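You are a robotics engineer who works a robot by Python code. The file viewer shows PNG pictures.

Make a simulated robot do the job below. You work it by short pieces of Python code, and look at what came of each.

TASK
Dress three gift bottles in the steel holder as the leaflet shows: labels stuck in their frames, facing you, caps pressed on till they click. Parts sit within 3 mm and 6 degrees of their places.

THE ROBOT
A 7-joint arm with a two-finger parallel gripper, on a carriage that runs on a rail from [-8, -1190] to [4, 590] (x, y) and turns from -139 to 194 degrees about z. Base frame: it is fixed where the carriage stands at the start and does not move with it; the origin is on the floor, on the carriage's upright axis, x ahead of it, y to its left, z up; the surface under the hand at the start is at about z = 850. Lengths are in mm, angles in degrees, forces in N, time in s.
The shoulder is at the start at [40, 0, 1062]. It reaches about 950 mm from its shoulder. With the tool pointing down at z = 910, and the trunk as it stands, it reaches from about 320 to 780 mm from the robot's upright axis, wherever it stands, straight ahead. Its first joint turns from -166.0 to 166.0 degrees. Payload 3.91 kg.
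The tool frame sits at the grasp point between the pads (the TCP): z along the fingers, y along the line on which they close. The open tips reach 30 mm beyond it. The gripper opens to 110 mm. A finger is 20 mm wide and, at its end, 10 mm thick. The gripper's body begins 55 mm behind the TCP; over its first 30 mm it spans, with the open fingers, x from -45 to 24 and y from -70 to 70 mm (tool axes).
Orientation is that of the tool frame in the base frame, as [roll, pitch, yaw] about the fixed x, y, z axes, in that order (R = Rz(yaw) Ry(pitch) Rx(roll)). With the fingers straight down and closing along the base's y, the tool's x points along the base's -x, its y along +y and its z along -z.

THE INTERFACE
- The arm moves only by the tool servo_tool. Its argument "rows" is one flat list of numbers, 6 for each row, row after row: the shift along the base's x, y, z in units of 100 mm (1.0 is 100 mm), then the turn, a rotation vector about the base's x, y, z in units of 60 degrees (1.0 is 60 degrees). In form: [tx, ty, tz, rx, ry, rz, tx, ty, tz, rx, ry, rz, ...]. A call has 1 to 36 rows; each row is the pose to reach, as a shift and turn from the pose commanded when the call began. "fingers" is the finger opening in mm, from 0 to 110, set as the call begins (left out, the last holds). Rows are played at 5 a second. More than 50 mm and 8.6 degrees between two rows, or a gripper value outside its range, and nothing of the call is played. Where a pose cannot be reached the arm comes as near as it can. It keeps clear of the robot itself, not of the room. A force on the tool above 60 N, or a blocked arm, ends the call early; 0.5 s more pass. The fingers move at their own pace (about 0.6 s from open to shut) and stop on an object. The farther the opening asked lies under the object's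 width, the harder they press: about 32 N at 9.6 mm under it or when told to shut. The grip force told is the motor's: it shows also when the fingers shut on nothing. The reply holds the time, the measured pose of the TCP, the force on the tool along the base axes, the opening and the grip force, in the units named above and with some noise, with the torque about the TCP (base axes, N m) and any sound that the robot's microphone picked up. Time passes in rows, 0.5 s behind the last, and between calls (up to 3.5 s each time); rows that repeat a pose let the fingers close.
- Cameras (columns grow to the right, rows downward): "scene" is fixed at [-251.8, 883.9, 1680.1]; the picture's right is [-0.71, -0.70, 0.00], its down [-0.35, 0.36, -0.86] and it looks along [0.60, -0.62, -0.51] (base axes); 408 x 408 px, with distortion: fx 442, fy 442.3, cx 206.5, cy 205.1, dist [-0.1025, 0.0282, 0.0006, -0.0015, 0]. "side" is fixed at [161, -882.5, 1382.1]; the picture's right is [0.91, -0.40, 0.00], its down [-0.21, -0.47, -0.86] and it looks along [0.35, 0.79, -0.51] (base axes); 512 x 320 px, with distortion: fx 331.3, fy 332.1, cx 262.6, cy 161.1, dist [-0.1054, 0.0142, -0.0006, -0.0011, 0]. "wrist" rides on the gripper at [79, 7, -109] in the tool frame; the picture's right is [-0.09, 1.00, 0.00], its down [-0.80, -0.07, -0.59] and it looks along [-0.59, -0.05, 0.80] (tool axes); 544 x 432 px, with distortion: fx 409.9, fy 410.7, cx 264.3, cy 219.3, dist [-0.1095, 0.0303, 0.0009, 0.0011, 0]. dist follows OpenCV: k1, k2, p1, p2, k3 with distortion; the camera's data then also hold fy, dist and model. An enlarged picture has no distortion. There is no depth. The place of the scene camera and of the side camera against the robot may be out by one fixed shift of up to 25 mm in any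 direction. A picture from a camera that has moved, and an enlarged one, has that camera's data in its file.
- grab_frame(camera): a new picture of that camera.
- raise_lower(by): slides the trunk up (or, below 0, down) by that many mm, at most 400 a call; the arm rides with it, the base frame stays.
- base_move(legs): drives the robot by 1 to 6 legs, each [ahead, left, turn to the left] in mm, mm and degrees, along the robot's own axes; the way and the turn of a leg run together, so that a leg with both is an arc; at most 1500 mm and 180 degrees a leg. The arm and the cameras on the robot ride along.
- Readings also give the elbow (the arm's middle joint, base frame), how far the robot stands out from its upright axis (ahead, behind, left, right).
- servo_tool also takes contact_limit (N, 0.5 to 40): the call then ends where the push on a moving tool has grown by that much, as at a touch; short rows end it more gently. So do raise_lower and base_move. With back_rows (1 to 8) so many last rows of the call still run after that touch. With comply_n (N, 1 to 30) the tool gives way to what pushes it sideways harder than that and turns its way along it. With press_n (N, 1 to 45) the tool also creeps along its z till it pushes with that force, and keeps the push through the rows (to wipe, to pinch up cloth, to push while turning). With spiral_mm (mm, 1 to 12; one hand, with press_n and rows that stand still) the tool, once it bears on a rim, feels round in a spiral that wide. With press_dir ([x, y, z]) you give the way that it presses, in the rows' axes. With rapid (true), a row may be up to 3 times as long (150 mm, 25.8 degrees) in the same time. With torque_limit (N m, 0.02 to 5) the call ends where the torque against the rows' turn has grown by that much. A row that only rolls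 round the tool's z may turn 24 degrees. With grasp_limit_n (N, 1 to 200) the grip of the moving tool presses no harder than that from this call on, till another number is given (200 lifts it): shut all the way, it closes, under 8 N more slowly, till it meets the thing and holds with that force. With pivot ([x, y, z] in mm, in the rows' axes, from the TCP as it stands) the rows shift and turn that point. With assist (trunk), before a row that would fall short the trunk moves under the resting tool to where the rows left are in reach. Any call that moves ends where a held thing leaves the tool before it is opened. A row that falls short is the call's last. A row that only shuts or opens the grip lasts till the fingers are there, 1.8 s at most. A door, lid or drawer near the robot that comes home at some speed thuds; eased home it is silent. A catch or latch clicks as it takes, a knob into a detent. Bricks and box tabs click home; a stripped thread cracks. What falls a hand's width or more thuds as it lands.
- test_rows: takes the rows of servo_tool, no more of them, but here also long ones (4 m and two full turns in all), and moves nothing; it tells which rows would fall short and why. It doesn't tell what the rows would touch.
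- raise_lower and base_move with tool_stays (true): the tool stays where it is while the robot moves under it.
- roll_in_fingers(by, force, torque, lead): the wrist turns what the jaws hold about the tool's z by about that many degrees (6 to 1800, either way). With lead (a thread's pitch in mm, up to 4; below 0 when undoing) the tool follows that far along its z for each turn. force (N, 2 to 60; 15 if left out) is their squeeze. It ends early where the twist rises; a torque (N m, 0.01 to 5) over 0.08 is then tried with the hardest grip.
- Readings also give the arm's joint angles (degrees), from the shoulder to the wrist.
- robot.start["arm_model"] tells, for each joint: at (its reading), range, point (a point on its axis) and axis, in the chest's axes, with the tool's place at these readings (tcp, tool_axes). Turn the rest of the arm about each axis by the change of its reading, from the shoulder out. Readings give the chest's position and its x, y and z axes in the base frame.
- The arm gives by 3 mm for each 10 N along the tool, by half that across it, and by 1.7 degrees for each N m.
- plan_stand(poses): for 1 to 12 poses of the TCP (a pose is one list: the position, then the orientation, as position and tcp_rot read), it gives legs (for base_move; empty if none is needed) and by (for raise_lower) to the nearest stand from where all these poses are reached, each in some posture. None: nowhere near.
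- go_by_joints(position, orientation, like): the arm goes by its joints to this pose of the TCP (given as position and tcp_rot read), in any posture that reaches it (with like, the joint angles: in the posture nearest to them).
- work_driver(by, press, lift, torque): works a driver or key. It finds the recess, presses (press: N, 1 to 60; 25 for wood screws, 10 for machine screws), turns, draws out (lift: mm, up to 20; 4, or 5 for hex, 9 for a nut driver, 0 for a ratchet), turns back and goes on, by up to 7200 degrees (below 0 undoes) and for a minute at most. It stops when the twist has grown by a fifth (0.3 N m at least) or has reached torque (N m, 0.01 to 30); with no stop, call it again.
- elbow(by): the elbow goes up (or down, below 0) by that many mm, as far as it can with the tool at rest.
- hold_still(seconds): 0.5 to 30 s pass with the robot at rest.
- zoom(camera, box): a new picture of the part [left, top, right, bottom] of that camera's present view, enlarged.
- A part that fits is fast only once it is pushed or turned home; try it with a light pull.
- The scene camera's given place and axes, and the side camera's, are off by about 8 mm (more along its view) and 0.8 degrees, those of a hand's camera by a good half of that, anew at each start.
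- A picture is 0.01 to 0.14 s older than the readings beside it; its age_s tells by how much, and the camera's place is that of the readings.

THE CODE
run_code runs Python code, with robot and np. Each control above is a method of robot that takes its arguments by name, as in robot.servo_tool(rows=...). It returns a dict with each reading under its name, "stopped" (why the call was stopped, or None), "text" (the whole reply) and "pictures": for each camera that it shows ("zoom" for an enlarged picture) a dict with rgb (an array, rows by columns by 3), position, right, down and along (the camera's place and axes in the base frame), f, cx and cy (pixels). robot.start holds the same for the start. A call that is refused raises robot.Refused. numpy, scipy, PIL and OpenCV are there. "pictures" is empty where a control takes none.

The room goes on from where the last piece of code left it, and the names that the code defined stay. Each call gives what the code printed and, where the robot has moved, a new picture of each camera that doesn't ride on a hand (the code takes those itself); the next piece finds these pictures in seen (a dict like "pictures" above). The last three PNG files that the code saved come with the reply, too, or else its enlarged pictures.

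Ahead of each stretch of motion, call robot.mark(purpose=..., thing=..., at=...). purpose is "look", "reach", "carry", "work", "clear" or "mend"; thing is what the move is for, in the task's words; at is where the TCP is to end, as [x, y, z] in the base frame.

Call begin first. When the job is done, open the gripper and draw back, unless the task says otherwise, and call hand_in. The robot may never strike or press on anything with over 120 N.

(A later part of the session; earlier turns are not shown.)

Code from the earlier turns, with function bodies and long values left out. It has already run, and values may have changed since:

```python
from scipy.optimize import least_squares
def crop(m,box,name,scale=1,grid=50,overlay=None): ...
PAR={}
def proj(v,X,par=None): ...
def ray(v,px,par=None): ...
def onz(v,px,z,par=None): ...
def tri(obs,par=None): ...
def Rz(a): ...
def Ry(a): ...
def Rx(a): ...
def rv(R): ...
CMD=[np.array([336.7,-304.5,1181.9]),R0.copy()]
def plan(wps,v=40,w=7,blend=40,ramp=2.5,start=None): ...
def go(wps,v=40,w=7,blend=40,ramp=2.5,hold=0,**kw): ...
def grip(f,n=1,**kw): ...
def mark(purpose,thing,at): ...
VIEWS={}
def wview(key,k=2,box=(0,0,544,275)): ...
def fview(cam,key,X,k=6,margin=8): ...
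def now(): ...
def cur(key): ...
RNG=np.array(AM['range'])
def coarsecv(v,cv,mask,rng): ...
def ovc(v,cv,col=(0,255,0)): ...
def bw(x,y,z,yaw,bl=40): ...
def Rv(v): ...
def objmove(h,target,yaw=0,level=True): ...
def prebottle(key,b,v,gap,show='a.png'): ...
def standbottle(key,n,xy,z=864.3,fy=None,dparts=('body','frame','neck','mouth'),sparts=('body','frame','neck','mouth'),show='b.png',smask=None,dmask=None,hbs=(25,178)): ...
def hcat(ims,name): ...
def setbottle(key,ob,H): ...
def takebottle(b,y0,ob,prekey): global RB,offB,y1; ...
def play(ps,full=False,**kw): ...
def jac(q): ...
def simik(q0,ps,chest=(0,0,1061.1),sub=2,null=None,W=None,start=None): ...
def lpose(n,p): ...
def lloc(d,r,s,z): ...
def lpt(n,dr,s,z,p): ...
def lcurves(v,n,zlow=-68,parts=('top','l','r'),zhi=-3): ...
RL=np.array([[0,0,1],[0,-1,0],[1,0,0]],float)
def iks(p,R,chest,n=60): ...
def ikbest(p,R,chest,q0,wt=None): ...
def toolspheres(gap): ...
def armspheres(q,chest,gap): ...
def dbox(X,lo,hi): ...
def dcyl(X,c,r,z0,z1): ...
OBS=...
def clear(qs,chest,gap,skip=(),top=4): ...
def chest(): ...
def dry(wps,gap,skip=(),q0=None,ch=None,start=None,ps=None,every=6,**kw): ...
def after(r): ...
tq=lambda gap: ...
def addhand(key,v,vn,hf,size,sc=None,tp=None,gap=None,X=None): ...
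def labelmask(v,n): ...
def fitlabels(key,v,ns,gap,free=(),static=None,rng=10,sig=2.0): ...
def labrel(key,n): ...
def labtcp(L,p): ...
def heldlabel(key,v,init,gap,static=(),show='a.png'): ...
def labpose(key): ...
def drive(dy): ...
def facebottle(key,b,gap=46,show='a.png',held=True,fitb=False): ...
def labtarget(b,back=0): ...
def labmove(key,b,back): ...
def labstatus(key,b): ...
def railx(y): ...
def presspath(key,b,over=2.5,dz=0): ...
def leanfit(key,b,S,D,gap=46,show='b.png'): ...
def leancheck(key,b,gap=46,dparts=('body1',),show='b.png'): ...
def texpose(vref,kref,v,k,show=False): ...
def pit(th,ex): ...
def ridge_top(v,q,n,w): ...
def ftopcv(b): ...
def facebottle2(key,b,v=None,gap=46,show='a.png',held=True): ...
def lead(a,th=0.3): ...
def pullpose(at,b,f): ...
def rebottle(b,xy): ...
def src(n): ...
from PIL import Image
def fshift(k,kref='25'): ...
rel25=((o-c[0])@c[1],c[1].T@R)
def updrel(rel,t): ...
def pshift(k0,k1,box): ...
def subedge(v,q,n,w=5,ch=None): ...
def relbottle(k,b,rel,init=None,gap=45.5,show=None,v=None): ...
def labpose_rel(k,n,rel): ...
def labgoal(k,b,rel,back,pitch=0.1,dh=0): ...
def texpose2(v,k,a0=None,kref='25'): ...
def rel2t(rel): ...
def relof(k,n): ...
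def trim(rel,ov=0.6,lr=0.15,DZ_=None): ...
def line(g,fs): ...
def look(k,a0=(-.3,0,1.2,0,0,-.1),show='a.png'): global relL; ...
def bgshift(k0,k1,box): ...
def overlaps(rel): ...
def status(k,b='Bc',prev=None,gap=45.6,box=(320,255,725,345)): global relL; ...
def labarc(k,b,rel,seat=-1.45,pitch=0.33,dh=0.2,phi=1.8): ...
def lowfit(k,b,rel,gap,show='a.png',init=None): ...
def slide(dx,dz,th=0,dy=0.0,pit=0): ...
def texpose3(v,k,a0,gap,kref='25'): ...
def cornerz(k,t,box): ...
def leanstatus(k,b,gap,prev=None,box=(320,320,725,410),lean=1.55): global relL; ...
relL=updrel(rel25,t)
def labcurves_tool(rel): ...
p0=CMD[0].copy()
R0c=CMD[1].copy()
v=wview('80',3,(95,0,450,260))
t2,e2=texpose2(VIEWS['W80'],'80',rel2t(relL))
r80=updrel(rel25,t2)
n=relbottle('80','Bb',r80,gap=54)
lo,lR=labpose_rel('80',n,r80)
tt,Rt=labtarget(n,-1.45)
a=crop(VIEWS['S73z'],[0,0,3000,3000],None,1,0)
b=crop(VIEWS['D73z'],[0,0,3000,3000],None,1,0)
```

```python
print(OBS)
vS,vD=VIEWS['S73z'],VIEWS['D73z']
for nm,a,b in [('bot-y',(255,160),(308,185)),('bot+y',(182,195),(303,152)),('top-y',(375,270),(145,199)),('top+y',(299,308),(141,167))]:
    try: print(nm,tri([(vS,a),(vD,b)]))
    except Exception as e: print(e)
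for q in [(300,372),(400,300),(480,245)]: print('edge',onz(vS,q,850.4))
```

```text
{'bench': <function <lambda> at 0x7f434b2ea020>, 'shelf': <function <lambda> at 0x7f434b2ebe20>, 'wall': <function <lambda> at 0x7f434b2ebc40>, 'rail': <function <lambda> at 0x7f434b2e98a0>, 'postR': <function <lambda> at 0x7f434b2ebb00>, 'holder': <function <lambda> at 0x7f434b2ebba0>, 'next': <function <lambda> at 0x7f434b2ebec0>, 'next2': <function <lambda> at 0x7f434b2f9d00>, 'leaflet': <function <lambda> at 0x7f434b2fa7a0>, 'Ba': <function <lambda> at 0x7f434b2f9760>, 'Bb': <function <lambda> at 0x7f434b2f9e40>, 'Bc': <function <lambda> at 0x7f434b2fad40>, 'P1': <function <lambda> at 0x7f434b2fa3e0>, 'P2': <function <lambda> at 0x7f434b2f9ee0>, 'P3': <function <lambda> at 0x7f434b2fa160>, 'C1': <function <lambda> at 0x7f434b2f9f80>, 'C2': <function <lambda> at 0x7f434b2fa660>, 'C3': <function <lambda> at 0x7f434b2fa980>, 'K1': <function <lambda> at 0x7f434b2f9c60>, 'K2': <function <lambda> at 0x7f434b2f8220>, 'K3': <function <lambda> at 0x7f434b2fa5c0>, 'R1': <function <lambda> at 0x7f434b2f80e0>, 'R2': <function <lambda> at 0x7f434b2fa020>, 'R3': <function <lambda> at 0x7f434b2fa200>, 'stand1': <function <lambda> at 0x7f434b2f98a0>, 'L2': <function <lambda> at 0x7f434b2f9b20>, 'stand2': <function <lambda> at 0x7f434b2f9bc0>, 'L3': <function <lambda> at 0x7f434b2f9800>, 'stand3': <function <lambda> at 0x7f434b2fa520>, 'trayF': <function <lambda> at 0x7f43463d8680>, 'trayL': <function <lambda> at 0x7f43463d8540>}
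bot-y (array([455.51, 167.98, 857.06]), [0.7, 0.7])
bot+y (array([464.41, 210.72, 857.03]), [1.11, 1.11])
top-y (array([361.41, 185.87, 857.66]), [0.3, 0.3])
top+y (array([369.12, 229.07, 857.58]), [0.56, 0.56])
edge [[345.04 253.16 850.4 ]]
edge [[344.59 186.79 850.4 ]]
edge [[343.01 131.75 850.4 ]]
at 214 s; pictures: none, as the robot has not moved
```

```python
OBS.pop('L2',None)
topc=np.array([365.3,207.5,857.4]); botc=np.array([460,189.4,857.2]); dl=(botc-topc); dl/=np.linalg.norm(dl); yawL=np.degrees(np.arctan2(dl[1],dl[0])); print(yawL)
def pickL(alpha,s=20,h=1.3,top=topc,yaw=yawL):
    R=Rz(yaw)@Ry(alpha)@RL; d_=Rz(yaw)@np.array([1.,0,0]); cor=top+s*d_; cor[2]=850.4+h
    return cor-R@np.array([-10,0,30.]),R
print(RNG)
for al in (25,):
    gp=pickL(al); print(gp[0])
    pre=(gp[0]+[-18,3,22],gp[1])
    p0=CMD[0]
    wps=[(p0+[-45,0,0],CMD[1],25),(pre[0]+[-5,10,35],gp[1],25),pre]
    qs=dry(wps,54,skip=('Bb',),every=3)
    qs2=dry([gp],54,q0=qs[-1],start=pre,every=3)
    # carry
    Rin=Ry(90+al)@RL
    for yb in (-758,):
        ch=chest().copy(); 
        dy=-414-(yb+50)
        w2=[(gp[0]+[0,0,60],gp[1],30),(np.array([400,gp[0][1],1080]),Ry(55)@RL)]
        qs3=dry(w2,46,q0=qs2[-1],start=gp,every=3)
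        ch[1]=yb
        st3=(w2[-1][0]+[0,yb+50,0],w2[-1][1])
        w3=[(np.array([545,-414,1030.]),Rin,20),(np.array([545,-414,960.]),Rin)]
        qs4=dry(w3,46,q0=qs3[-1],ch=ch,start=st3,every=3)
        w4=[(np.array([530,-414,1020.]),Rin,30),(np.array([470,-414,960.]),RL,20),(np.array([500,-414,936.]),RL)]
        qs5=dry(w4,54,q0=qs4[-1],ch=ch,start=w3[-1],every=3)
```

```text
-10.820436096416035
[[-164.  164.]
 [ -84.  118.]
 [-147.  147.]
 [   2.  147.]
 [-164.  164.]
 [-115.  115.]
 [-172.  172.]]
[362.39 208.06 873.44]
rows 9 maxerr 0.0 max dq [2. 3. 2. 3. 4. 4. 4.] margin 8.3
    [ -63   39   -4  123 -117   78  -15] [ 162  184 1335]
    [ -65   35    2  131 -106   77  -13] [ 143  175 1351]
    [-63  33   6 138 -97  67 -10] [ 146  163 1359]
    [ -63   38    6  139 -101   68   -5] [ 158  183 1338]
  clear [('bench', (21, 8, 'hand')), ('R1', (33, 8, 'hand')), ('R2', (42, 8, 'hand')), ('Ba', (47, 0, 'hand'))]
rows 3 maxerr 0.0 max dq [1. 2. 1. 1. 2. 0. 2.] margin 8.6
    [ -62   39    5  138 -101   68   -4] [ 161  185 1335]
    [ -61   42    4  137 -105   67   -2] [ 175  196 1319]
  clear [('bench', (-1, 2, 'hand')), ('R1', (11, 2, 'hand')), ('R2', (20, 2, 'hand')), ('holder', (68, 2, 'hand'))]
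rows 9 maxerr 0.0 max dq [ 4.  8.  1.  4. 18.  9. 23.] margin 7.6
    [ -61   41    4  137 -104   67   -3] [ 172  190 1326]
    [-57  22   5 139 -98  56 -23] [ 134   97 1401]
    [-47   4   4 131 -62  35 -79] [  82   -5 1438]
    [-44   2   3 126 -46  36 -98] [  74  -17 1440]
  clear [('bench', (7, 0, 'hand')), ('R1', (16, 0, 'hand')), ('R2', (25, 0, 'hand')), ('Bc', (61, 8, 'hand'))]
rows 13 maxerr 0.0 max dq [ 3.  8.  1. 11. 12. 10. 12.] margin 18.1
    [ -43    2    3  125  -43   36 -101] [  77 -720 1440]
    [ -36   14    4  109  -15   46 -131] [ 142 -681 1422]
    [ -29   31    7   85   -1   69 -145] [ 236 -645 1370]
    [ -26   52   10   53    6   97 -147] [ 327 -612 1266]
    [ -26   56    9   56    5   90 -148] [ 340 -606 1242]
    [ -26   56    9   56    5   90 -148] [ 340 -606 1242]
  clear [('stand1', (53, 12, 'hand')), ('C2', (55, 12, 'hand')), ('L3', (63, 12, 'hand')), ('P3', (64, 12, 'hand'))]
rows 22 maxerr 0.0 max dq [14. 16. 17.  7. 11. 11. 17.] margin 6.1
    [ -26   55   10   56    5   90 -148] [ 338 -607 1247]
    [ -28   45    9   66    3   83 -146] [ 298 -616 1305]
    [ -34   34    4   86   -6   57 -140] [ 242 -620 1355]
    [ -47   28   -6  101  -23   35 -121] [ 187 -606 1380]
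    [-79  32 -38 113 -54  16 -81] [ 108 -540 1368]
    [-109   72  -78  121  -54  -10  -50] [ -46 -403 1174]
    [-117  102  -84  123  -34  -10  -43] [ -93 -409  981]
    [-114  112  -84  118  -28   -7  -39] [ -66 -421  916]
    [-114  112  -84  118  -28   -7  -39] [ -66 -421  916]
  clear [('trayF', (16, 21, 'hand')), ('C1', (30, 21, 'hand')), ('bench', (36, 21, 'hand')), ('C2', (37, 21, 'hand'))]
at 214 s; pictures: none, as the robot has not moved
```

```python
AL=25
gp=pickL(AL); pre=(gp[0]+[-16,3,20],gp[1]); p0=CMD[0].copy()
mark('mend','fallen label',gp[0])
wps=[(p0+[-45,0,0],CMD[1],25),(pre[0]+[-5,10,35],gp[1],25),pre]
r=go(wps,v=32,w=7)
v=wview('81',2,(0,0,544,275)); crop(v,[0,0,3000,3000],'a.png',1.4,100)
X=np.array([[350,170,850],[470,230,870.]])
vS=fview('scene','81',X); vD=fview('side','81',X)
hcat([crop(vS,[0,0,3000,3000],None,1.5,0),crop(vD,[0,0,3000,3000],None,1.5,0)],'b.png')
```

```text
t 215.9 pos [347.1 211.  893.4] err [ 0.71 -0.06 -0.04] [-0.04  0.01 -0.07] F [0.6, -0.1, -0.7] M [-0.01, 0.02, 0.01] gap 54.1 grip 0.2 q [-62, 38, 6, 139, -101, 68, -4] stop None
   extra {"joints allow a turn about the tool's z of": [180.0, -170.0]}
at 216 s; pictures: scene, side, a.png, b.png
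```

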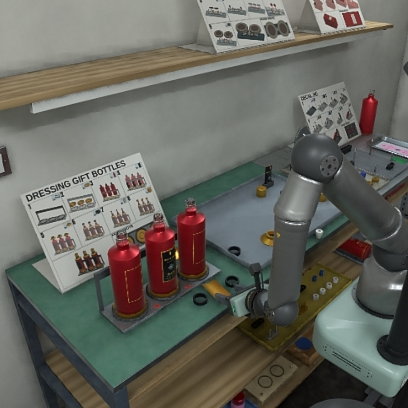

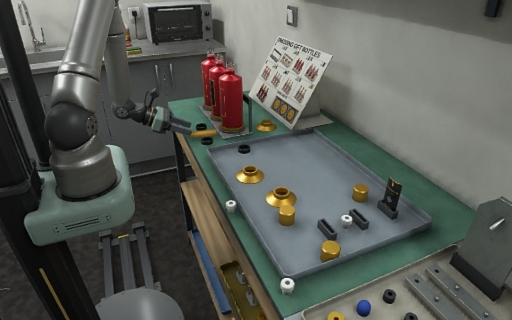

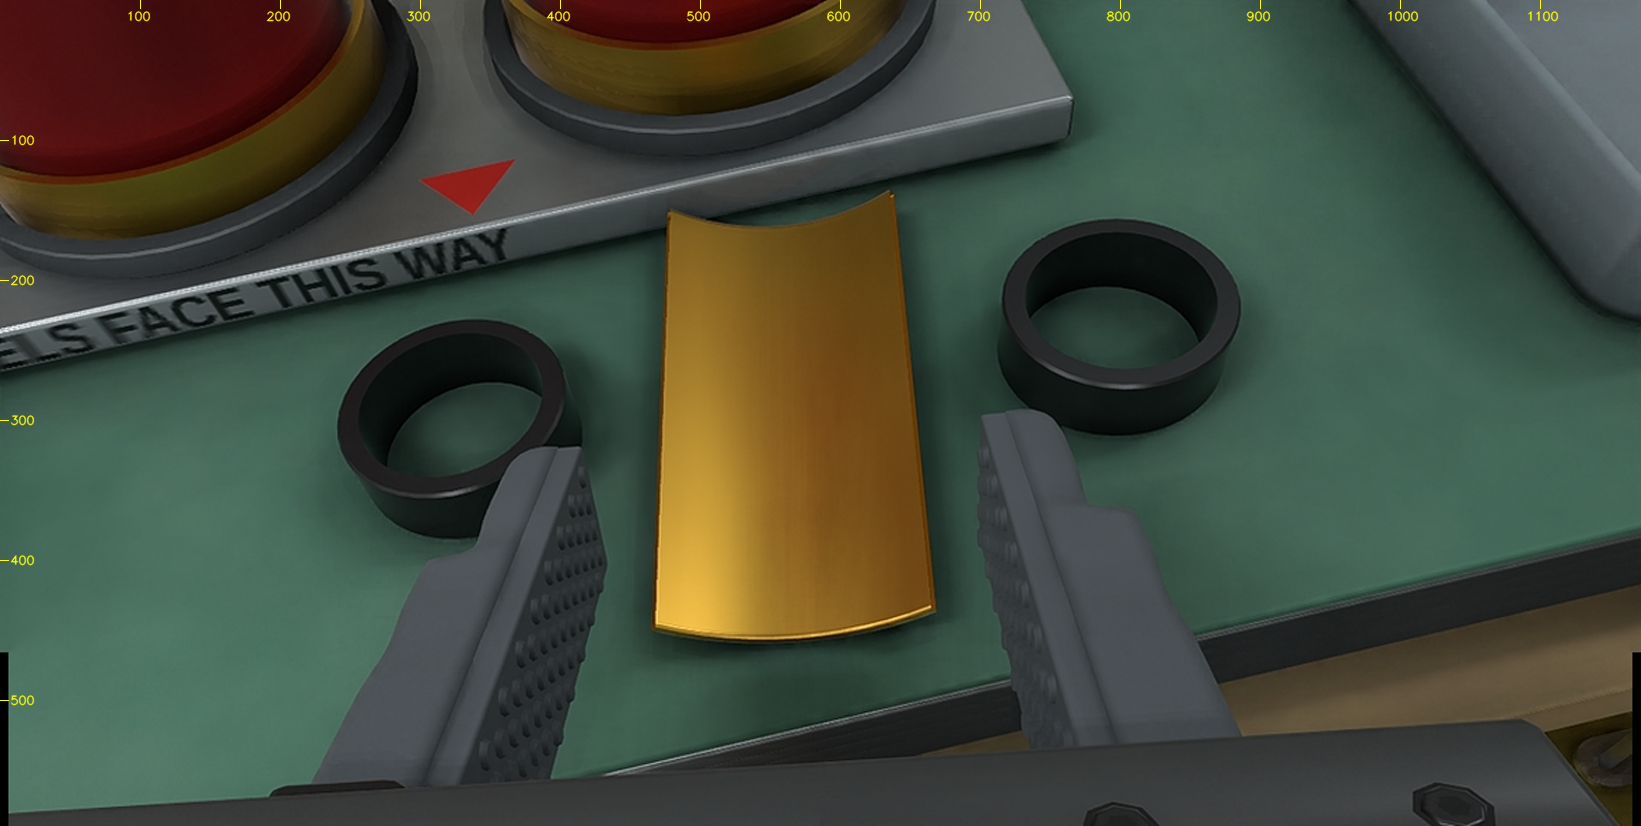

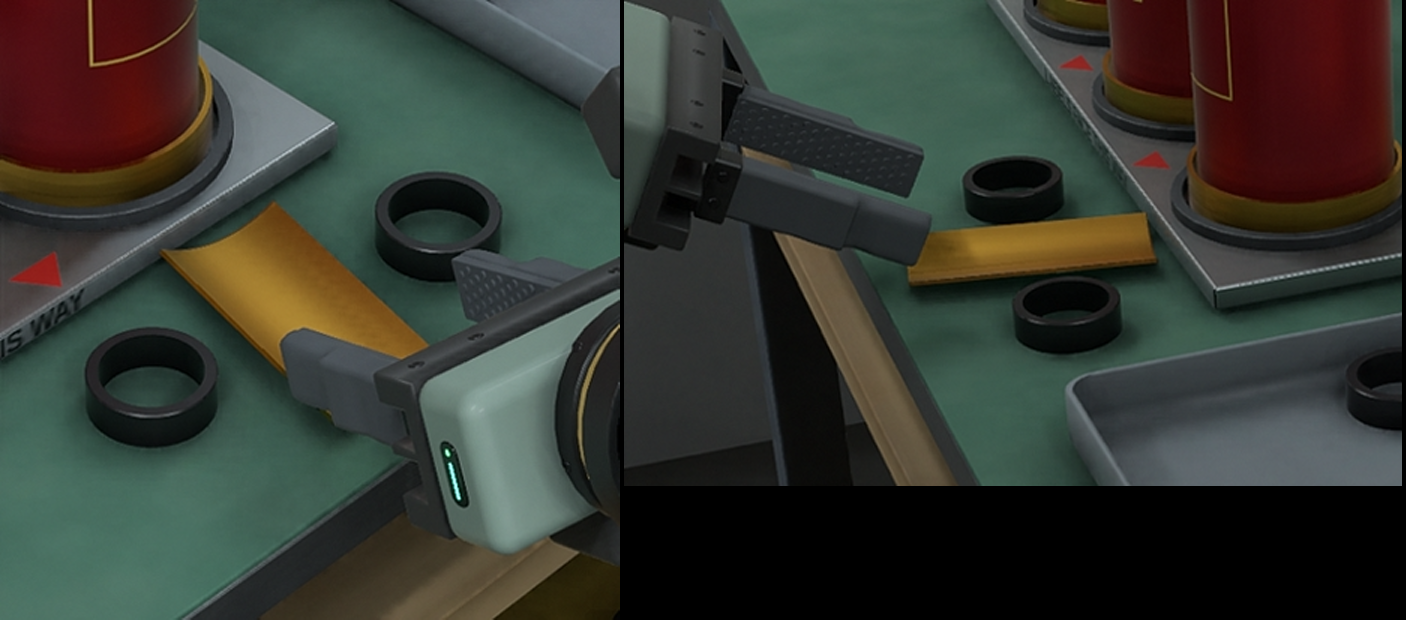

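```python
v=VIEWS['W81']
ims=[crop(v,[x-14,y-14,x+14,y+14],None,14,5) for x,y in [(478,151),(638,138),(468,449),(667,435)]]
hcat(ims,'a.png')
print(cur('81')[0],CMD[0])
```

```text
[346.59 210.9  893.2 ] [346.39 211.06 893.44]
at 216 s; pictures: a.png
```

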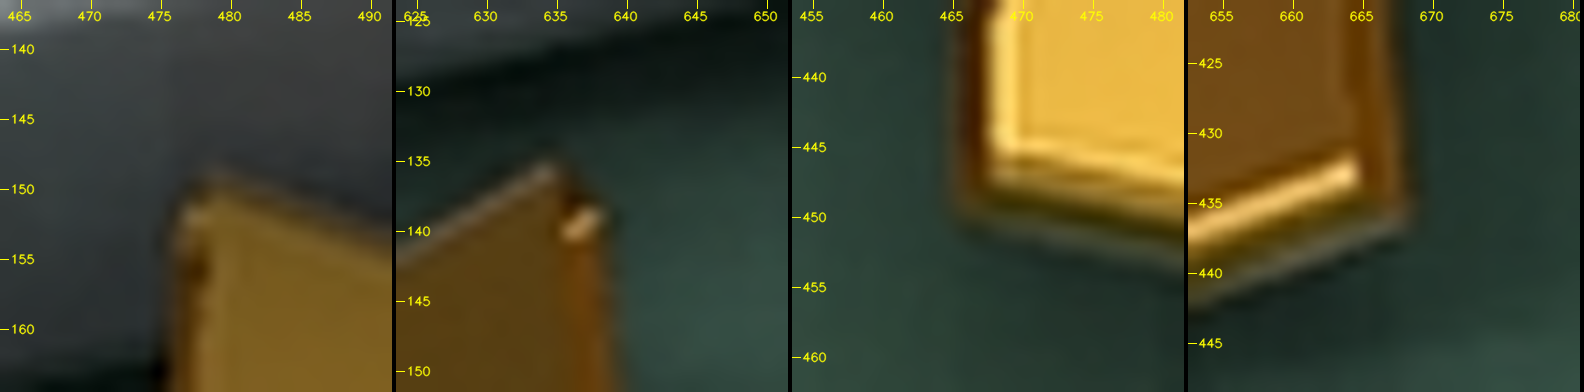

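```python
px=np.array([(475.7,151.5),(638.4,138.4),(465.0,450.3),(668.4,436.8)])
Lc=np.array([[0,22.77,-96.3],[0,-22.77,-96.3],[0,22.77,0],[0,-22.77,0]])
def f(a):
    X=Lc@(Rz(a[3])@Ry(a[4])@Rx(a[5])@Ry(-90)).T+a[:3]; return np.r_[(proj(v,X)-px).ravel()/0.4,a[4]/0.3,a[5]/0.7]
s=least_squares(f,[365,207,857,-10.8,0,0]); print(s.x,np.round(s.fun,1)); aL=s.x
print(onz(v,px,857.2))
```

```text
[366.66 208.38 856.54 -11.02  -0.6    0.35] [-0.3  0.9  0.3 -0.3 -0.5 -0.8  0.5  0.3 -2.   0.5]
[[466.28 212.26 857.2 ]
 [457.05 167.6  857.2 ]
 [370.59 230.65 857.2 ]
 [361.89 186.22 857.2 ]]
at 216 s; pictures: none, as the robot has not moved
```

```python
gp=pickL(AL,s=20,h=1.3,top=np.array([366.3,208.4,857]),yaw=-11.0)
r=go([(gp[0]+[-2,0.4,8],gp[1],5),gp],v=12,ramp=1.5,hold=0)
v=wview('82',3,(95,0,450,260)); crop(v,[0,0,3000,3000],'a.png',1.2,100)
vD=fview('side','82',np.array([[350,170,850],[470,230,870.]])); crop(vD,[0,0,3000,3000],'b.png',2,0)
print(cur('82')[0],gp[0])
```

```text
t 217.1 pos [362.4 209.7 874.1] err [-0.99  0.73  0.66] [-0.04  0.01  0.11] F [0.6, -0.5, 0.3] M [0.02, -0.04, 0.0] gap 54.1 grip 0.2 q [-60, 42, 4, 137, -105, 67, -2] stop None
   extra {"joints allow a turn about the tool's z of": [180.0, -170.0]}
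[362.92 209.3  873.54] [363.39 208.97 873.44]
at 217 s; pictures: scene, side, a.png, b.png
```

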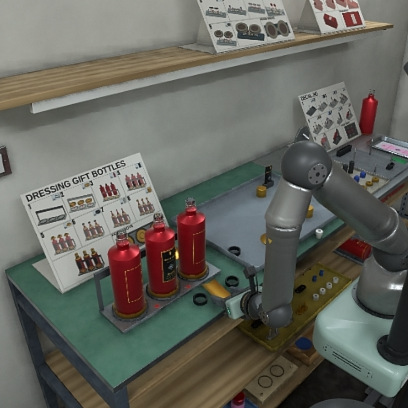

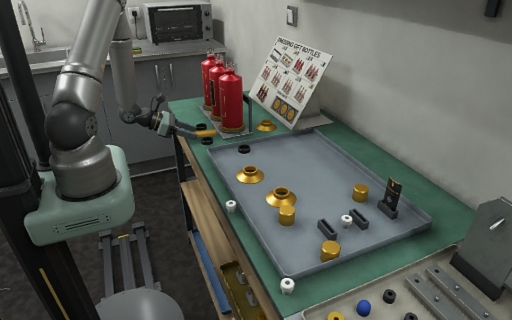

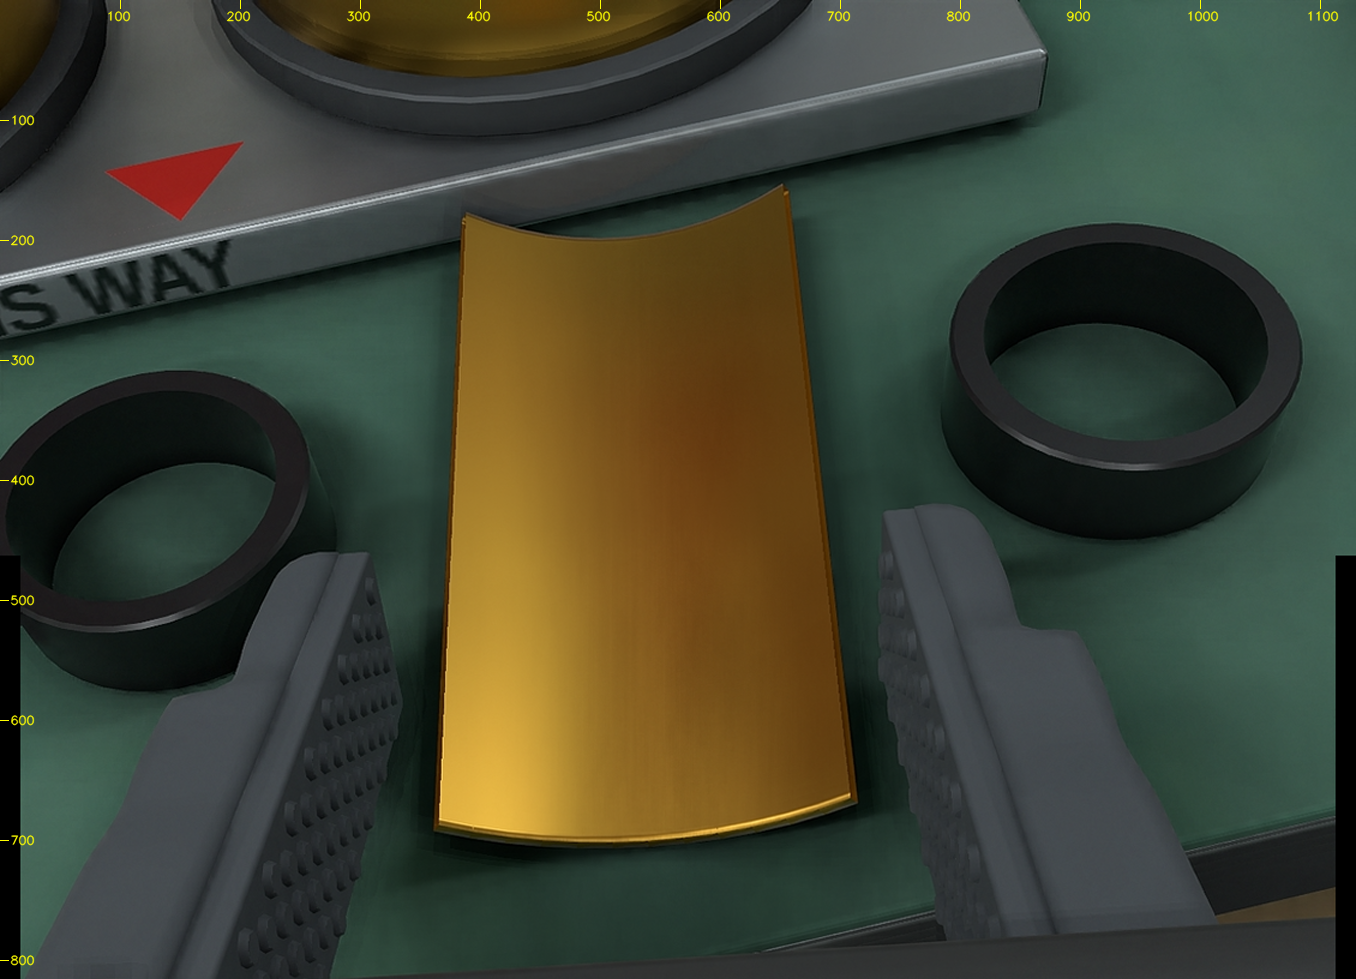

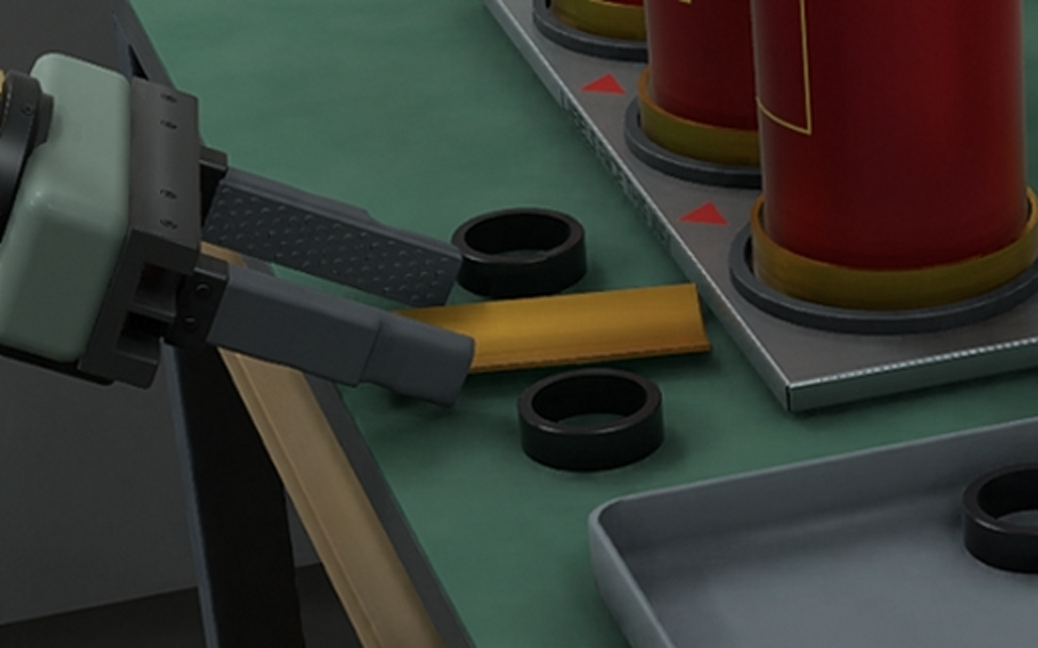

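```python
v=VIEWS['W82']; c=cur('82')
o,d_=ray(v,np.array([(335.5,584),(306,460),(737,426),(733,560)]))
ot=(o-c[0])@c[1]; dt=d_@c[1]
for i,y in enumerate((-27,-27,27,27)):
    s_=(30-ot[2])/dt[i,2]; X=ot+s_*dt[i]; print(X, X@c[1].T+c[0])
px=np.array([(384.5,182),(659,159),(361.5,691),(715,668)])
def f(a):
    X=Lc@(Rz(a[3])@Ry(a[4])@Rx(a[5])@Ry(-90)).T+a[:3]; return np.r_[(proj(v,X)-px).ravel()/0.6,a[4]/0.3,a[5]/0.7]
s=least_squares(f,[365,207,857,-10.8,0,0]); print(s.x,np.round(s.fun,1)); aL=s.x
```

```text
[ -9.29 -27.71  30.  ] [390.98 232.11 852.42]
[  9.67 -28.06  30.  ] [398.93 230.94 869.6 ]
[ 9.65 28.01 30.  ] [388.33 175.88 869.61]
[-10.1   27.59  30.  ] [380.2  177.87 851.71]
[366.41 208.34 856.18 -11.1   -0.47   0.2 ] [ 0.2  0.7 -0.4 -0.3 -0.5 -0.7  0.6  0.4 -1.6  0.3]
at 217 s; pictures: none, as the robot has not moved
```

```python
r=grip(42,2,grasp_limit_n=6)
v=wview('83',3,(95,0,450,260)); crop(v,[200,100,900,816],'a.png',1,100)
```

```text
t 218.5 pos [362.4 209.8 874. ] err [-0.99  0.83  0.56] [-0.04  0.01  0.11] F [0.0, 0.6, -0.6] M [0.02, -0.02, 0.03] gap 45.6 grip 6.5 q [-60, 42, 4, 137, -105, 67, -2] stop None
   extra {'mean force': [0.16, 0.07, 0.09], "joints allow a turn about the tool's z of": [180.0, -170.0]}
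at 219 s; pictures: scene, side, a.png
```

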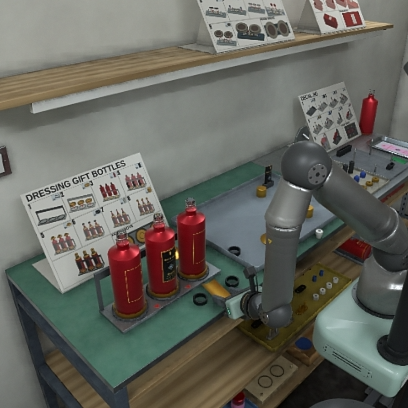

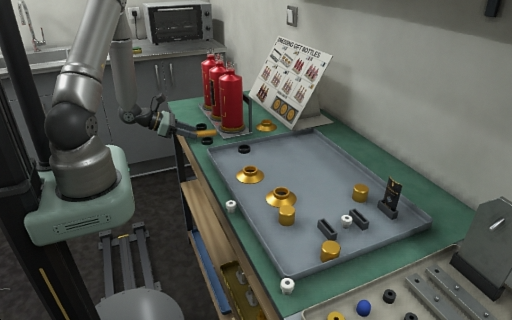

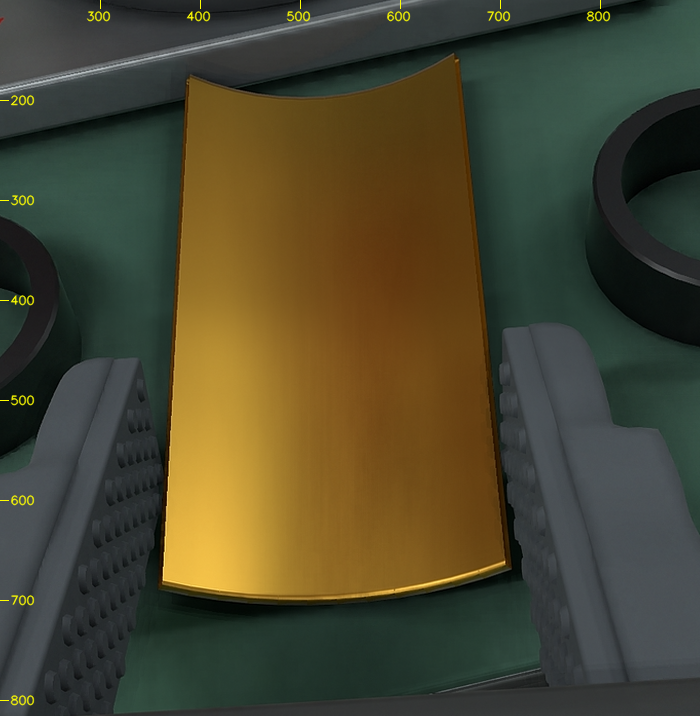

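```python
print({k:PAR[k] for k in PAR if k.startswith('x_L') and len(k)<5})
Rin=Ry(90+AL)@RL
ch=chest().copy(); print(ch)
p0=CMD[0]
w2=[(p0+[-4,0,45],CMD[1],25),(np.array([385,225,1030]),Ry(55)@RL)]
qs3=dry(w2,46,every=3,v=30)
yb=-758; ch[1]=yb-2
st3=(w2[-1][0]+[0,yb+50.5,0],w2[-1][1])
w3=[(np.array([545,-414,1000.]),Rin,20),(np.array([545,-414,960.]),Rin)]
qs4=dry(w3,46,q0=qs3[-1],ch=ch,start=st3,every=3)
for yw,xx,zz in [(-15,460,1030),(-30,460,1030),(-20,430,1000)]:
    w4=[(np.array([545,-414,990.]),Rin,20),(np.array([xx,-414,zz]),Rz(yw)@Ry(60)@RL,40),(np.array([440,-414,965.]),Rz(yw/3)@Ry(15)@RL,30),(np.array([490,-414,936.]),RL)]
    qs5=dry(w4,54,q0=qs4[-1],ch=ch,start=w3[-1],every=3)
```

```text
{'x_L1': array([ 536.75, -414.05,  950.59,    0.05,   -0.27,   -0.22]), 'x_L2': array([ 626.73, -414.52,  950.6 ,    0.12,   -0.25,   -0.53]), 'x_L3': array([ 716.8 , -415.06,  950.6 ,    0.03,   -0.03,   -0.67])}
[  -0.1  -52.6 1061.8]
rows 9 maxerr 0.0 max dq [ 4.  7.  1.  3. 14.  9. 19.] margin 7.9
    [ -61   41    4  137 -104   67   -3] [ 174  191 1324]
    [-57  26   6 139 -99  57 -18] [ 145  118 1387]
    [-47  10   6 133 -72  35 -64] [ 105   24 1430]
    [-44   7   7 130 -57  33 -82] [  98   10 1434]
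  clear [('bench', (5, 0, 'hand')), ('R1', (15, 0, 'hand')), ('R2', (24, 0, 'hand')), ('holder', (68, 0, 'hand'))]
rows 13 maxerr 0.0 max dq [ 5.  7.  2. 11. 13. 10. 14.] margin 18.5
    [-43   8   7 129 -54  33 -86] [ 101 -696 1433]
    [ -31   17   12  113  -24   40 -120] [ 159 -678 1415]
    [ -23   31   17   91   -9   61 -137] [ 245 -661 1368]
    [ -21   50   19   62   -3   87 -143] [ 328 -634 1279]
    [ -22   57   19   55   -2   90 -144] [ 351 -623 1237]
    [ -22   57   19   55   -2   90 -144] [ 351 -623 1237]
  clear [('stand1', (53, 12, 'hand')), ('C2', (55, 12, 'hand')), ('L3', (63, 12, 'hand')), ('P3', (64, 12, 'hand'))]
rows 21 maxerr 0.0 max dq [ 6.  6.  4.  8. 12.  8. 13.] margin 22.4
    [ -22   57   19   55   -2   91 -144] [ 349 -623 1239]
    [ -24   44   17   71   -5   76 -138] [ 303 -633 1308]
    [ -32   32   11   89  -15   57 -122] [ 233 -632 1366]
    [-47  24   1 103 -34  46 -95] [ 169 -622 1394]
    [-63  25 -11 114 -66  40 -61] [ 133 -591 1391]
    [-74  33 -18 121 -96  49 -27] [ 115 -536 1362]
    [ -76   48  -22  121 -114   65   -5] [ 128 -468 1292]
    [ -75   53  -23  119 -118   69   -1] [ 138 -452 1265]
  clear [('trayF', (15, 20, 'hand')), ('C1', (35, 20, 'hand')), ('bench', (36, 20, 'hand')), ('C2', (37, 20, 'hand'))]
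rows 22 maxerr 0.0 max dq [ 5.  5.  3.  8. 10.  8. 10.] margin 22.4
    [ -22   57   19   55   -2   91 -144] [ 349 -623 1239]
    [ -24   45   16   69   -5   78 -135] [ 305 -630 1304]
    [ -33   34   10   86  -14   62 -116] [ 239 -624 1357]
    [-47  27   0  97 -29  54 -89] [ 181 -608 1382]
    [-61  27  -9 107 -53  49 -64] [ 144 -582 1383]
    [-73  33 -17 116 -81  50 -37] [ 118 -538 1362]
    [ -79   44  -22  120 -104   60  -13] [ 110 -480 1312]
    [ -77   53  -26  119 -117   67    0] [ 129 -446 1261]
    [ -77   53  -26  119 -117   67    0] [ 129 -446 1261]
  clear [('trayF', (15, 21, 'hand')), ('C1', (35, 21, 'hand')), ('bench', (36, 21, 'hand')), ('C2', (37, 21, 'hand'))]
rows 21 maxerr 0.0 max dq [ 6.  6.  4.  9. 10.  9. 12.] margin 22.7
    [ -22   57   19   55   -2   91 -144] [ 349 -623 1239]
    [ -24   44   17   73   -5   75 -136] [ 300 -633 1311]
    [ -34   31   10   93  -15   55 -117] [ 227 -627 1367]
    [-51  25  -1 106 -36  45 -86] [ 161 -609 1391]
    [-67  27 -12 115 -65  42 -56] [ 127 -575 1385]
    [-77  34 -20 121 -93  50 -27] [ 106 -525 1355]
    [ -79   49  -25  121 -113   63   -5] [ 117 -461 1287]
    [ -78   54  -26  119 -117   67    0] [ 127 -445 1260]
  clear [('trayF', (15, 20, 'hand')), ('C1', (35, 20, 'hand')), ('bench', (36, 20, 'hand')), ('C2', (37, 20, 'hand'))]
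at 219 s; pictures: none, as the robot has not moved
```

```python
mark('mend','fallen label',[545,-414,962])
p0=CMD[0].copy(); R0c=CMD[1].copy()
ps=[(p0+[0,0,z],R0c) for z in (3,10)]
ps+=plan([(p0+[-4,0,45],R0c,25),(np.array([380,225,1030]),Ry(55)@RL)],v=30,ramp=2,start=ps[-1])
r=play(ps)
if not r['stopped'] and r['finger_gap']>44:
    r=drive(-708)
v=wview('84',3,(95,0,450,260)); crop(v,[0,0,3000,3000],'a.png',1,100)
```

```text
t 221.5 pos [ 379.1  223.1 1030.7] err [-0.9 -1.9  0.7] [ 0.16 -0.1   0.11] F [0.6, -0.2, -0.5] M [-0.02, 0.01, 0.02] gap 45.7 grip 7.0 q [-44, 6, 8, 131, -58, 33, -82] stop None
   extra {"joints allow a turn about the tool's z of": [250.0, -90.0]}
t 225.5 pos [ 374.1 -485.  1031.3] err [-0.33 -0.43  0.75] [-0.11 -0.   -0.08] F [0.0, 0.8, -0.3] M [0.01, 0.02, -0.01] gap 45.7 grip 6.4 q [-44, 6, 8, 131, -58, 33, -82] stop None
   base [-3.6, -763.5, -0.2] chest [-4.4, -760.5, 1061.8]
at 225 s; pictures: scene, side, a.png
```

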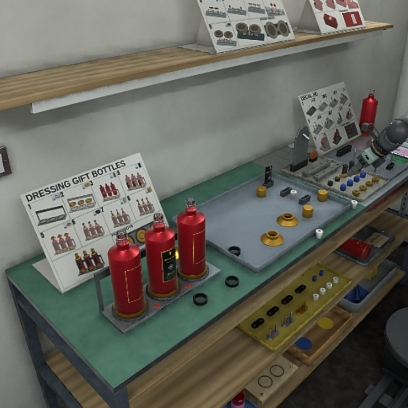

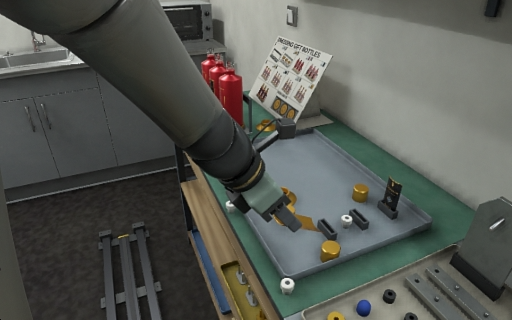

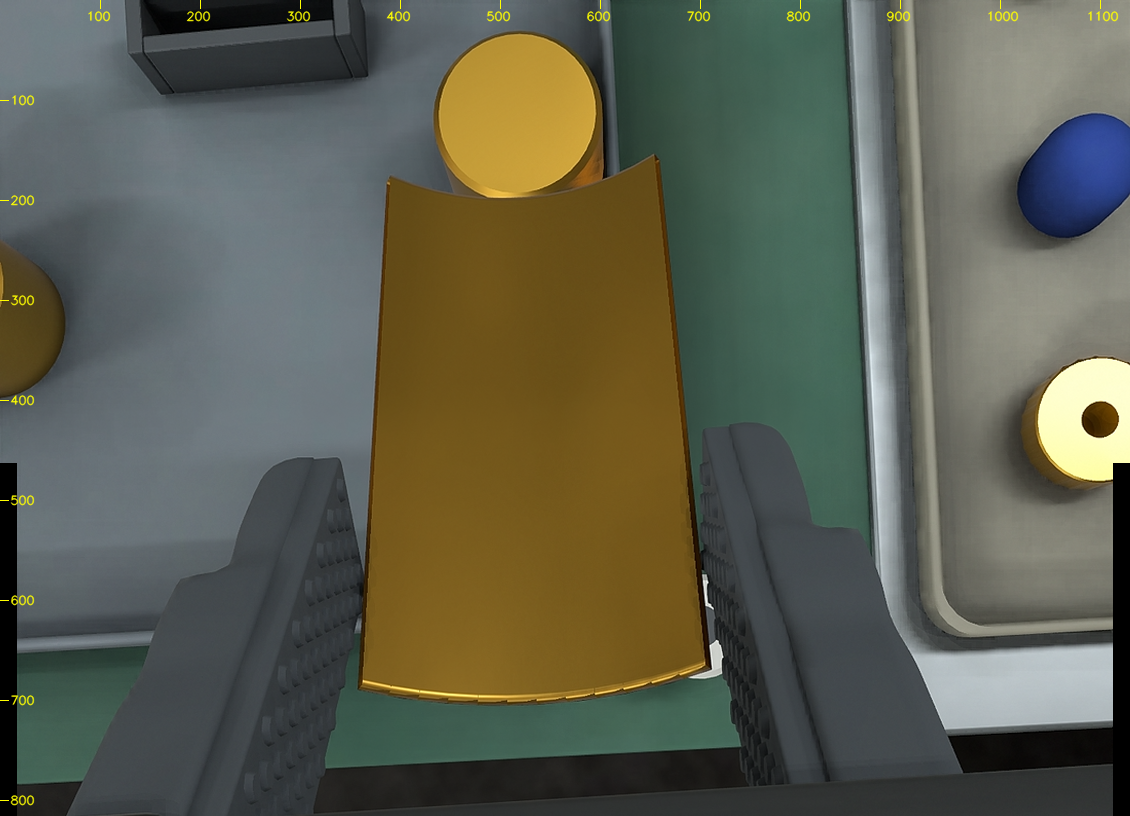

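```python
v=VIEWS['W83']; px=np.array([(387.5,180),(660,158.5),(359.5,689.5),(712,670)])
def f(a):
    X=Lc@(Rz(a[3])@Ry(a[4])@Rx(a[5])@Ry(-90)).T+a[:3]; return np.r_[(proj(v,X)-px).ravel()/0.6,a[4]/0.1,a[5]/0.7]
s=least_squares(f,[365,207,857,-10.8,0,0]); a=s.x; print(a,np.round(s.fun,1))
c=cur('83'); lR=Rz(a[3])@Ry(a[4])@Rx(a[5])@Ry(-90); relX=((a[:3]-c[0])@c[1],c[1].T@lR); print(relX)
def handfor(o,Rl,rel): R=Rl@rel[1].T; return o-R@rel[0],R
oL1=PAR['x_L1'][:3].copy()
g=handfor(oL1+[0,0,30],Rz(-0.3),relX); print(g[0],rv(g[1]@Rin.T))
wps=[(g[0]+[-10,-2,35],Ry(-6)@g[1],25),g]
qs=dry(wps,46,every=3,v=34)
ps=plan(wps,v=34)
print([np.round(p+R@(relX[0]+relX[1]@np.array([0,0,-96.3]))).tolist() for p,R in ps])
```

```text
[366.34 208.74 856.5  -11.5   -0.36   0.31] [-1.5  1.7  1.9  1.1 -2.3 -0.8  1.9 -1.4 -3.6  0.4]
(array([-13.94,  -0.04,  10.35]), array([[ 0.9 ,  0.01, -0.43],
       [ 0.01, -1.  , -0.01],
       [-0.43,  0.01, -0.9 ]]))
[ 553.78 -414.12  983.96] [0.61 0.39 0.02]
rows 12 maxerr 0.0 max dq [ 5.  7.  2. 11. 13. 10. 15.] margin 17.5
    [-43   7   8 129 -55  33 -85] [  93 -701 1435]
    [ -31   17   13  112  -22   41 -122] [ 155 -680 1415]
    [ -23   33   17   87   -8   64 -139] [ 248 -659 1362]
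    [ -22   53   19   55   -2   91 -144] [ 332 -629 1263]
    [ -22   59   19   49   -1   95 -145] [ 349 -621 1229]
  clear [('stand1', (77, 11, 'hand')), ('C2', (78, 11, 'hand')), ('P3', (80, 11, 'hand')), ('L3', (82, 11, 'hand'))]
[[455.0, -483.0, 965.0], [463.0, -478.0, 959.0], [475.0, -470.0, 950.0], [486.0, -462.0, 941.0], [496.0, -454.0, 934.0], [505.0, -445.0, 929.0], [515.0, -437.0, 924.0], [524.0, -429.0, 921.0], [531.0, -421.0, 918.0], [536.0, -416.0, 907.0], [537.0, -414.0, 890.0], [537.0, -414.0, 884.0]]
at 225 s; pictures: none, as the robot has not moved
```

```python
r=play(ps)
v=wview('85',3,(95,0,450,260)); crop(v,[0,0,3000,3000],'a.png',1,100)
X=np.array([[510,-445,850],[570,-385,1000.]])
vS=fview('scene','85',X); vD=fview('side','85',X)
hcat([crop(vS,[0,0,3000,3000],None,2,50),crop(vD,[0,0,3000,3000],None,2,50)],'b.png')
```

```text
t 228.9 pos [ 553.4 -413.   985.6] err [-0.38  1.12  1.64] [ 0.11 -0.29  0.13] F [0.2, 0.1, -0.7] M [0.01, -0.03, 0.0] gap 45.7 grip 6.9 q [-22, 59, 20, 49, -2, 95, -144] stop None
   extra {"joints allow a turn about the tool's z of": [340.0, -30.0]}
at 229 s; pictures: scene, side, a.png, b.png
```

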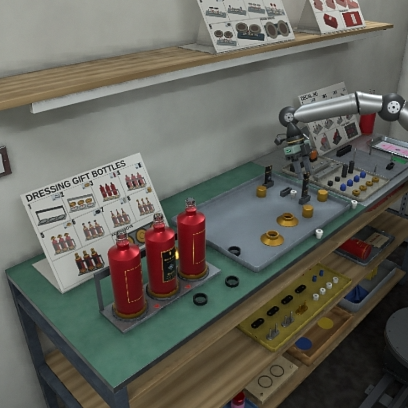

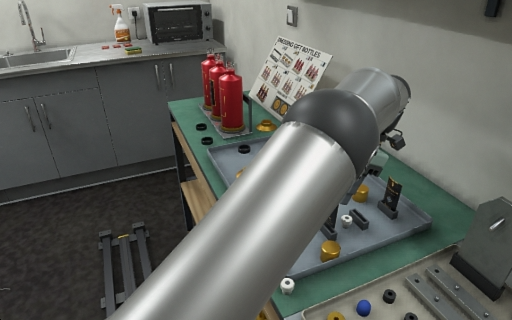

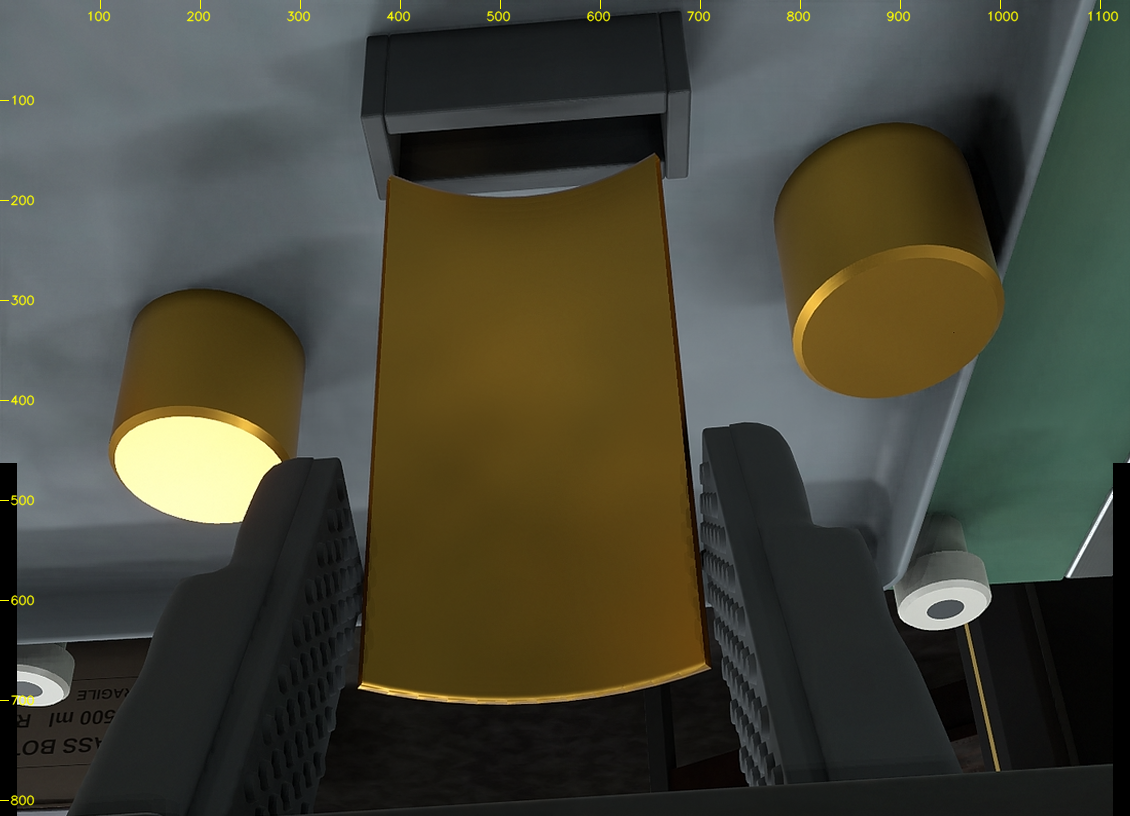

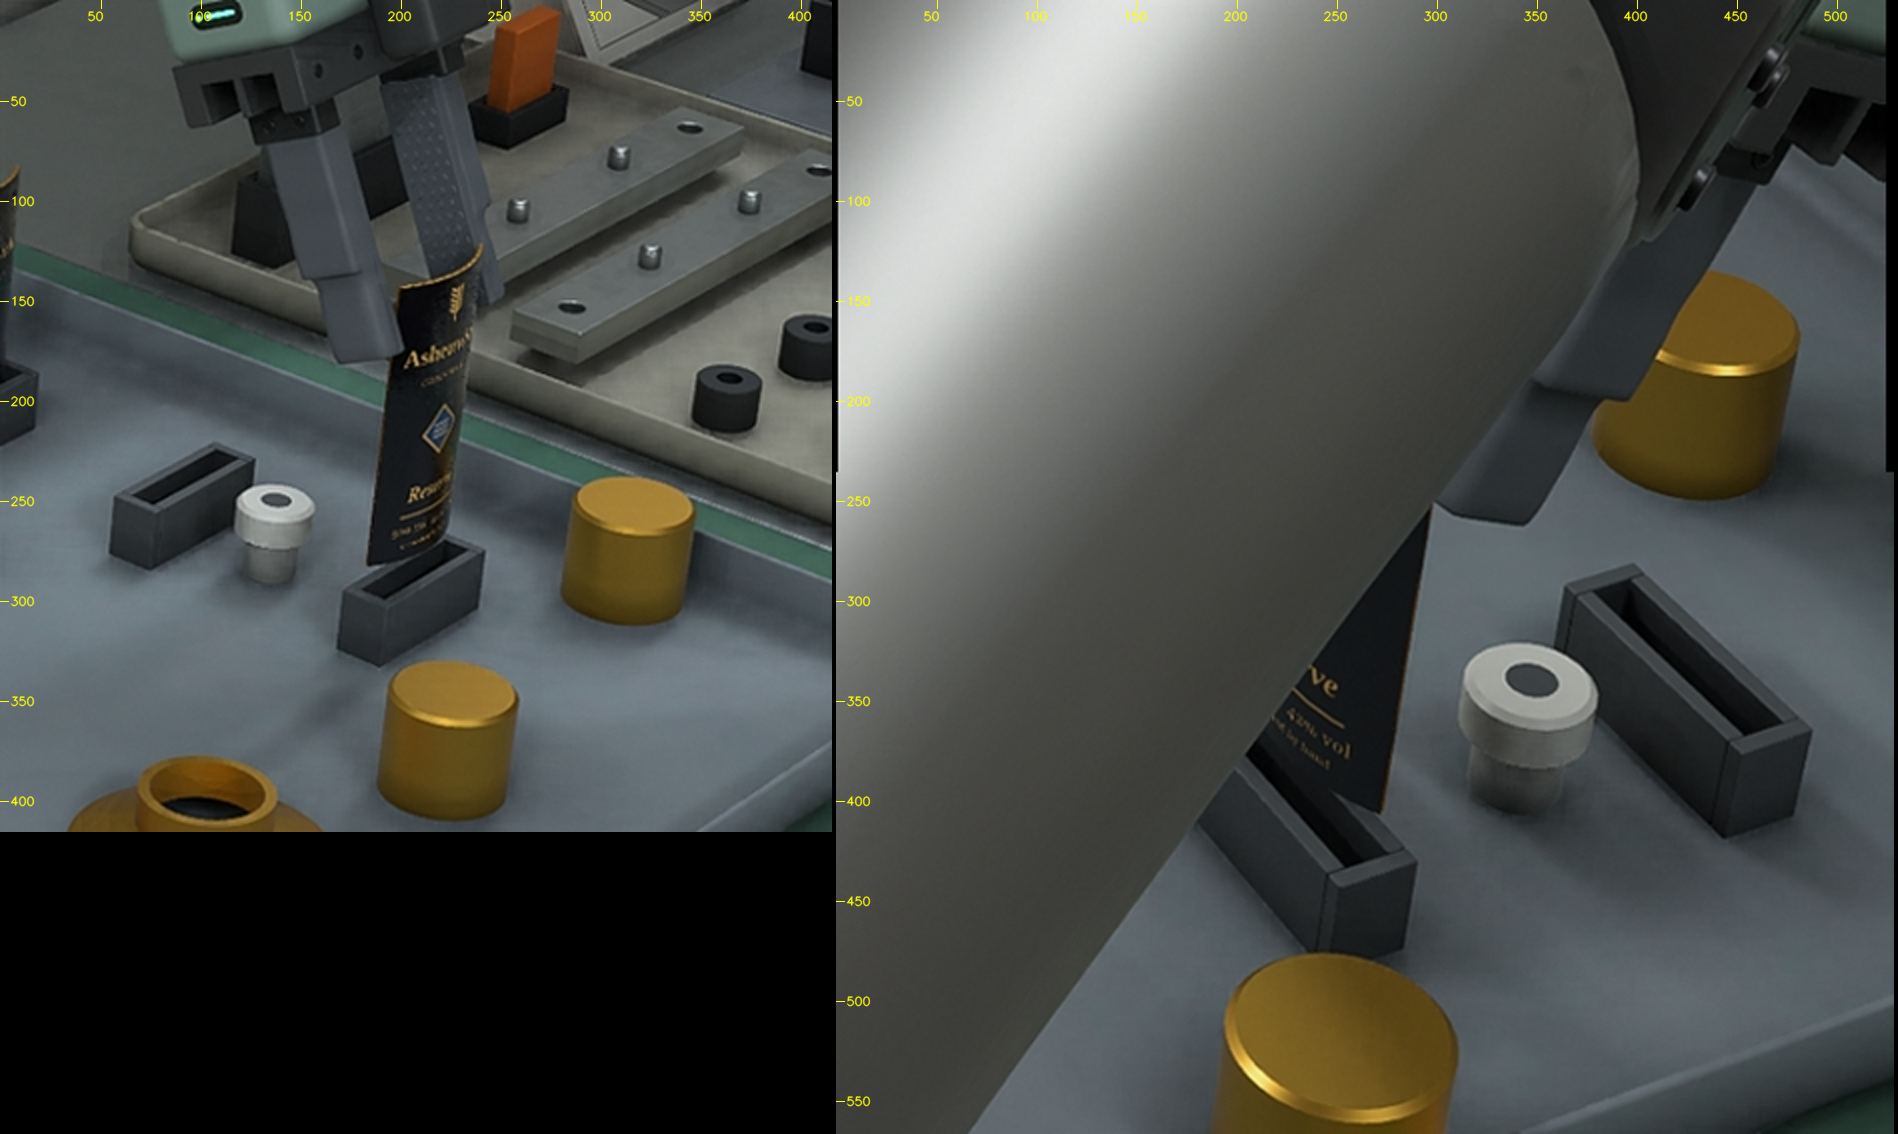

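```python
v=VIEWS['W85']; c=cur('85'); print(c[0],CMD[0],rv(c[1]@CMD[1].T))
vb=dict(v); vb['rgb']=np.clip(v['rgb'].astype(float)*2.0,0,255).astype(np.uint8)
crop(vb,[350,80,710,215],'a.png',5,20)
vD=VIEWS['D85']; vb=dict(vD); vb['rgb']=np.clip(vD['rgb'].astype(float)*2.0,0,255).astype(np.uint8)
crop(vb,[200,370,320,490],'b.png',7,10)
```

```text
[ 553.63 -413.44  984.54] [ 553.78 -414.12  983.96] [ 0.1  -0.28  0.13]
at 229 s; pictures: a.png, b.png
```

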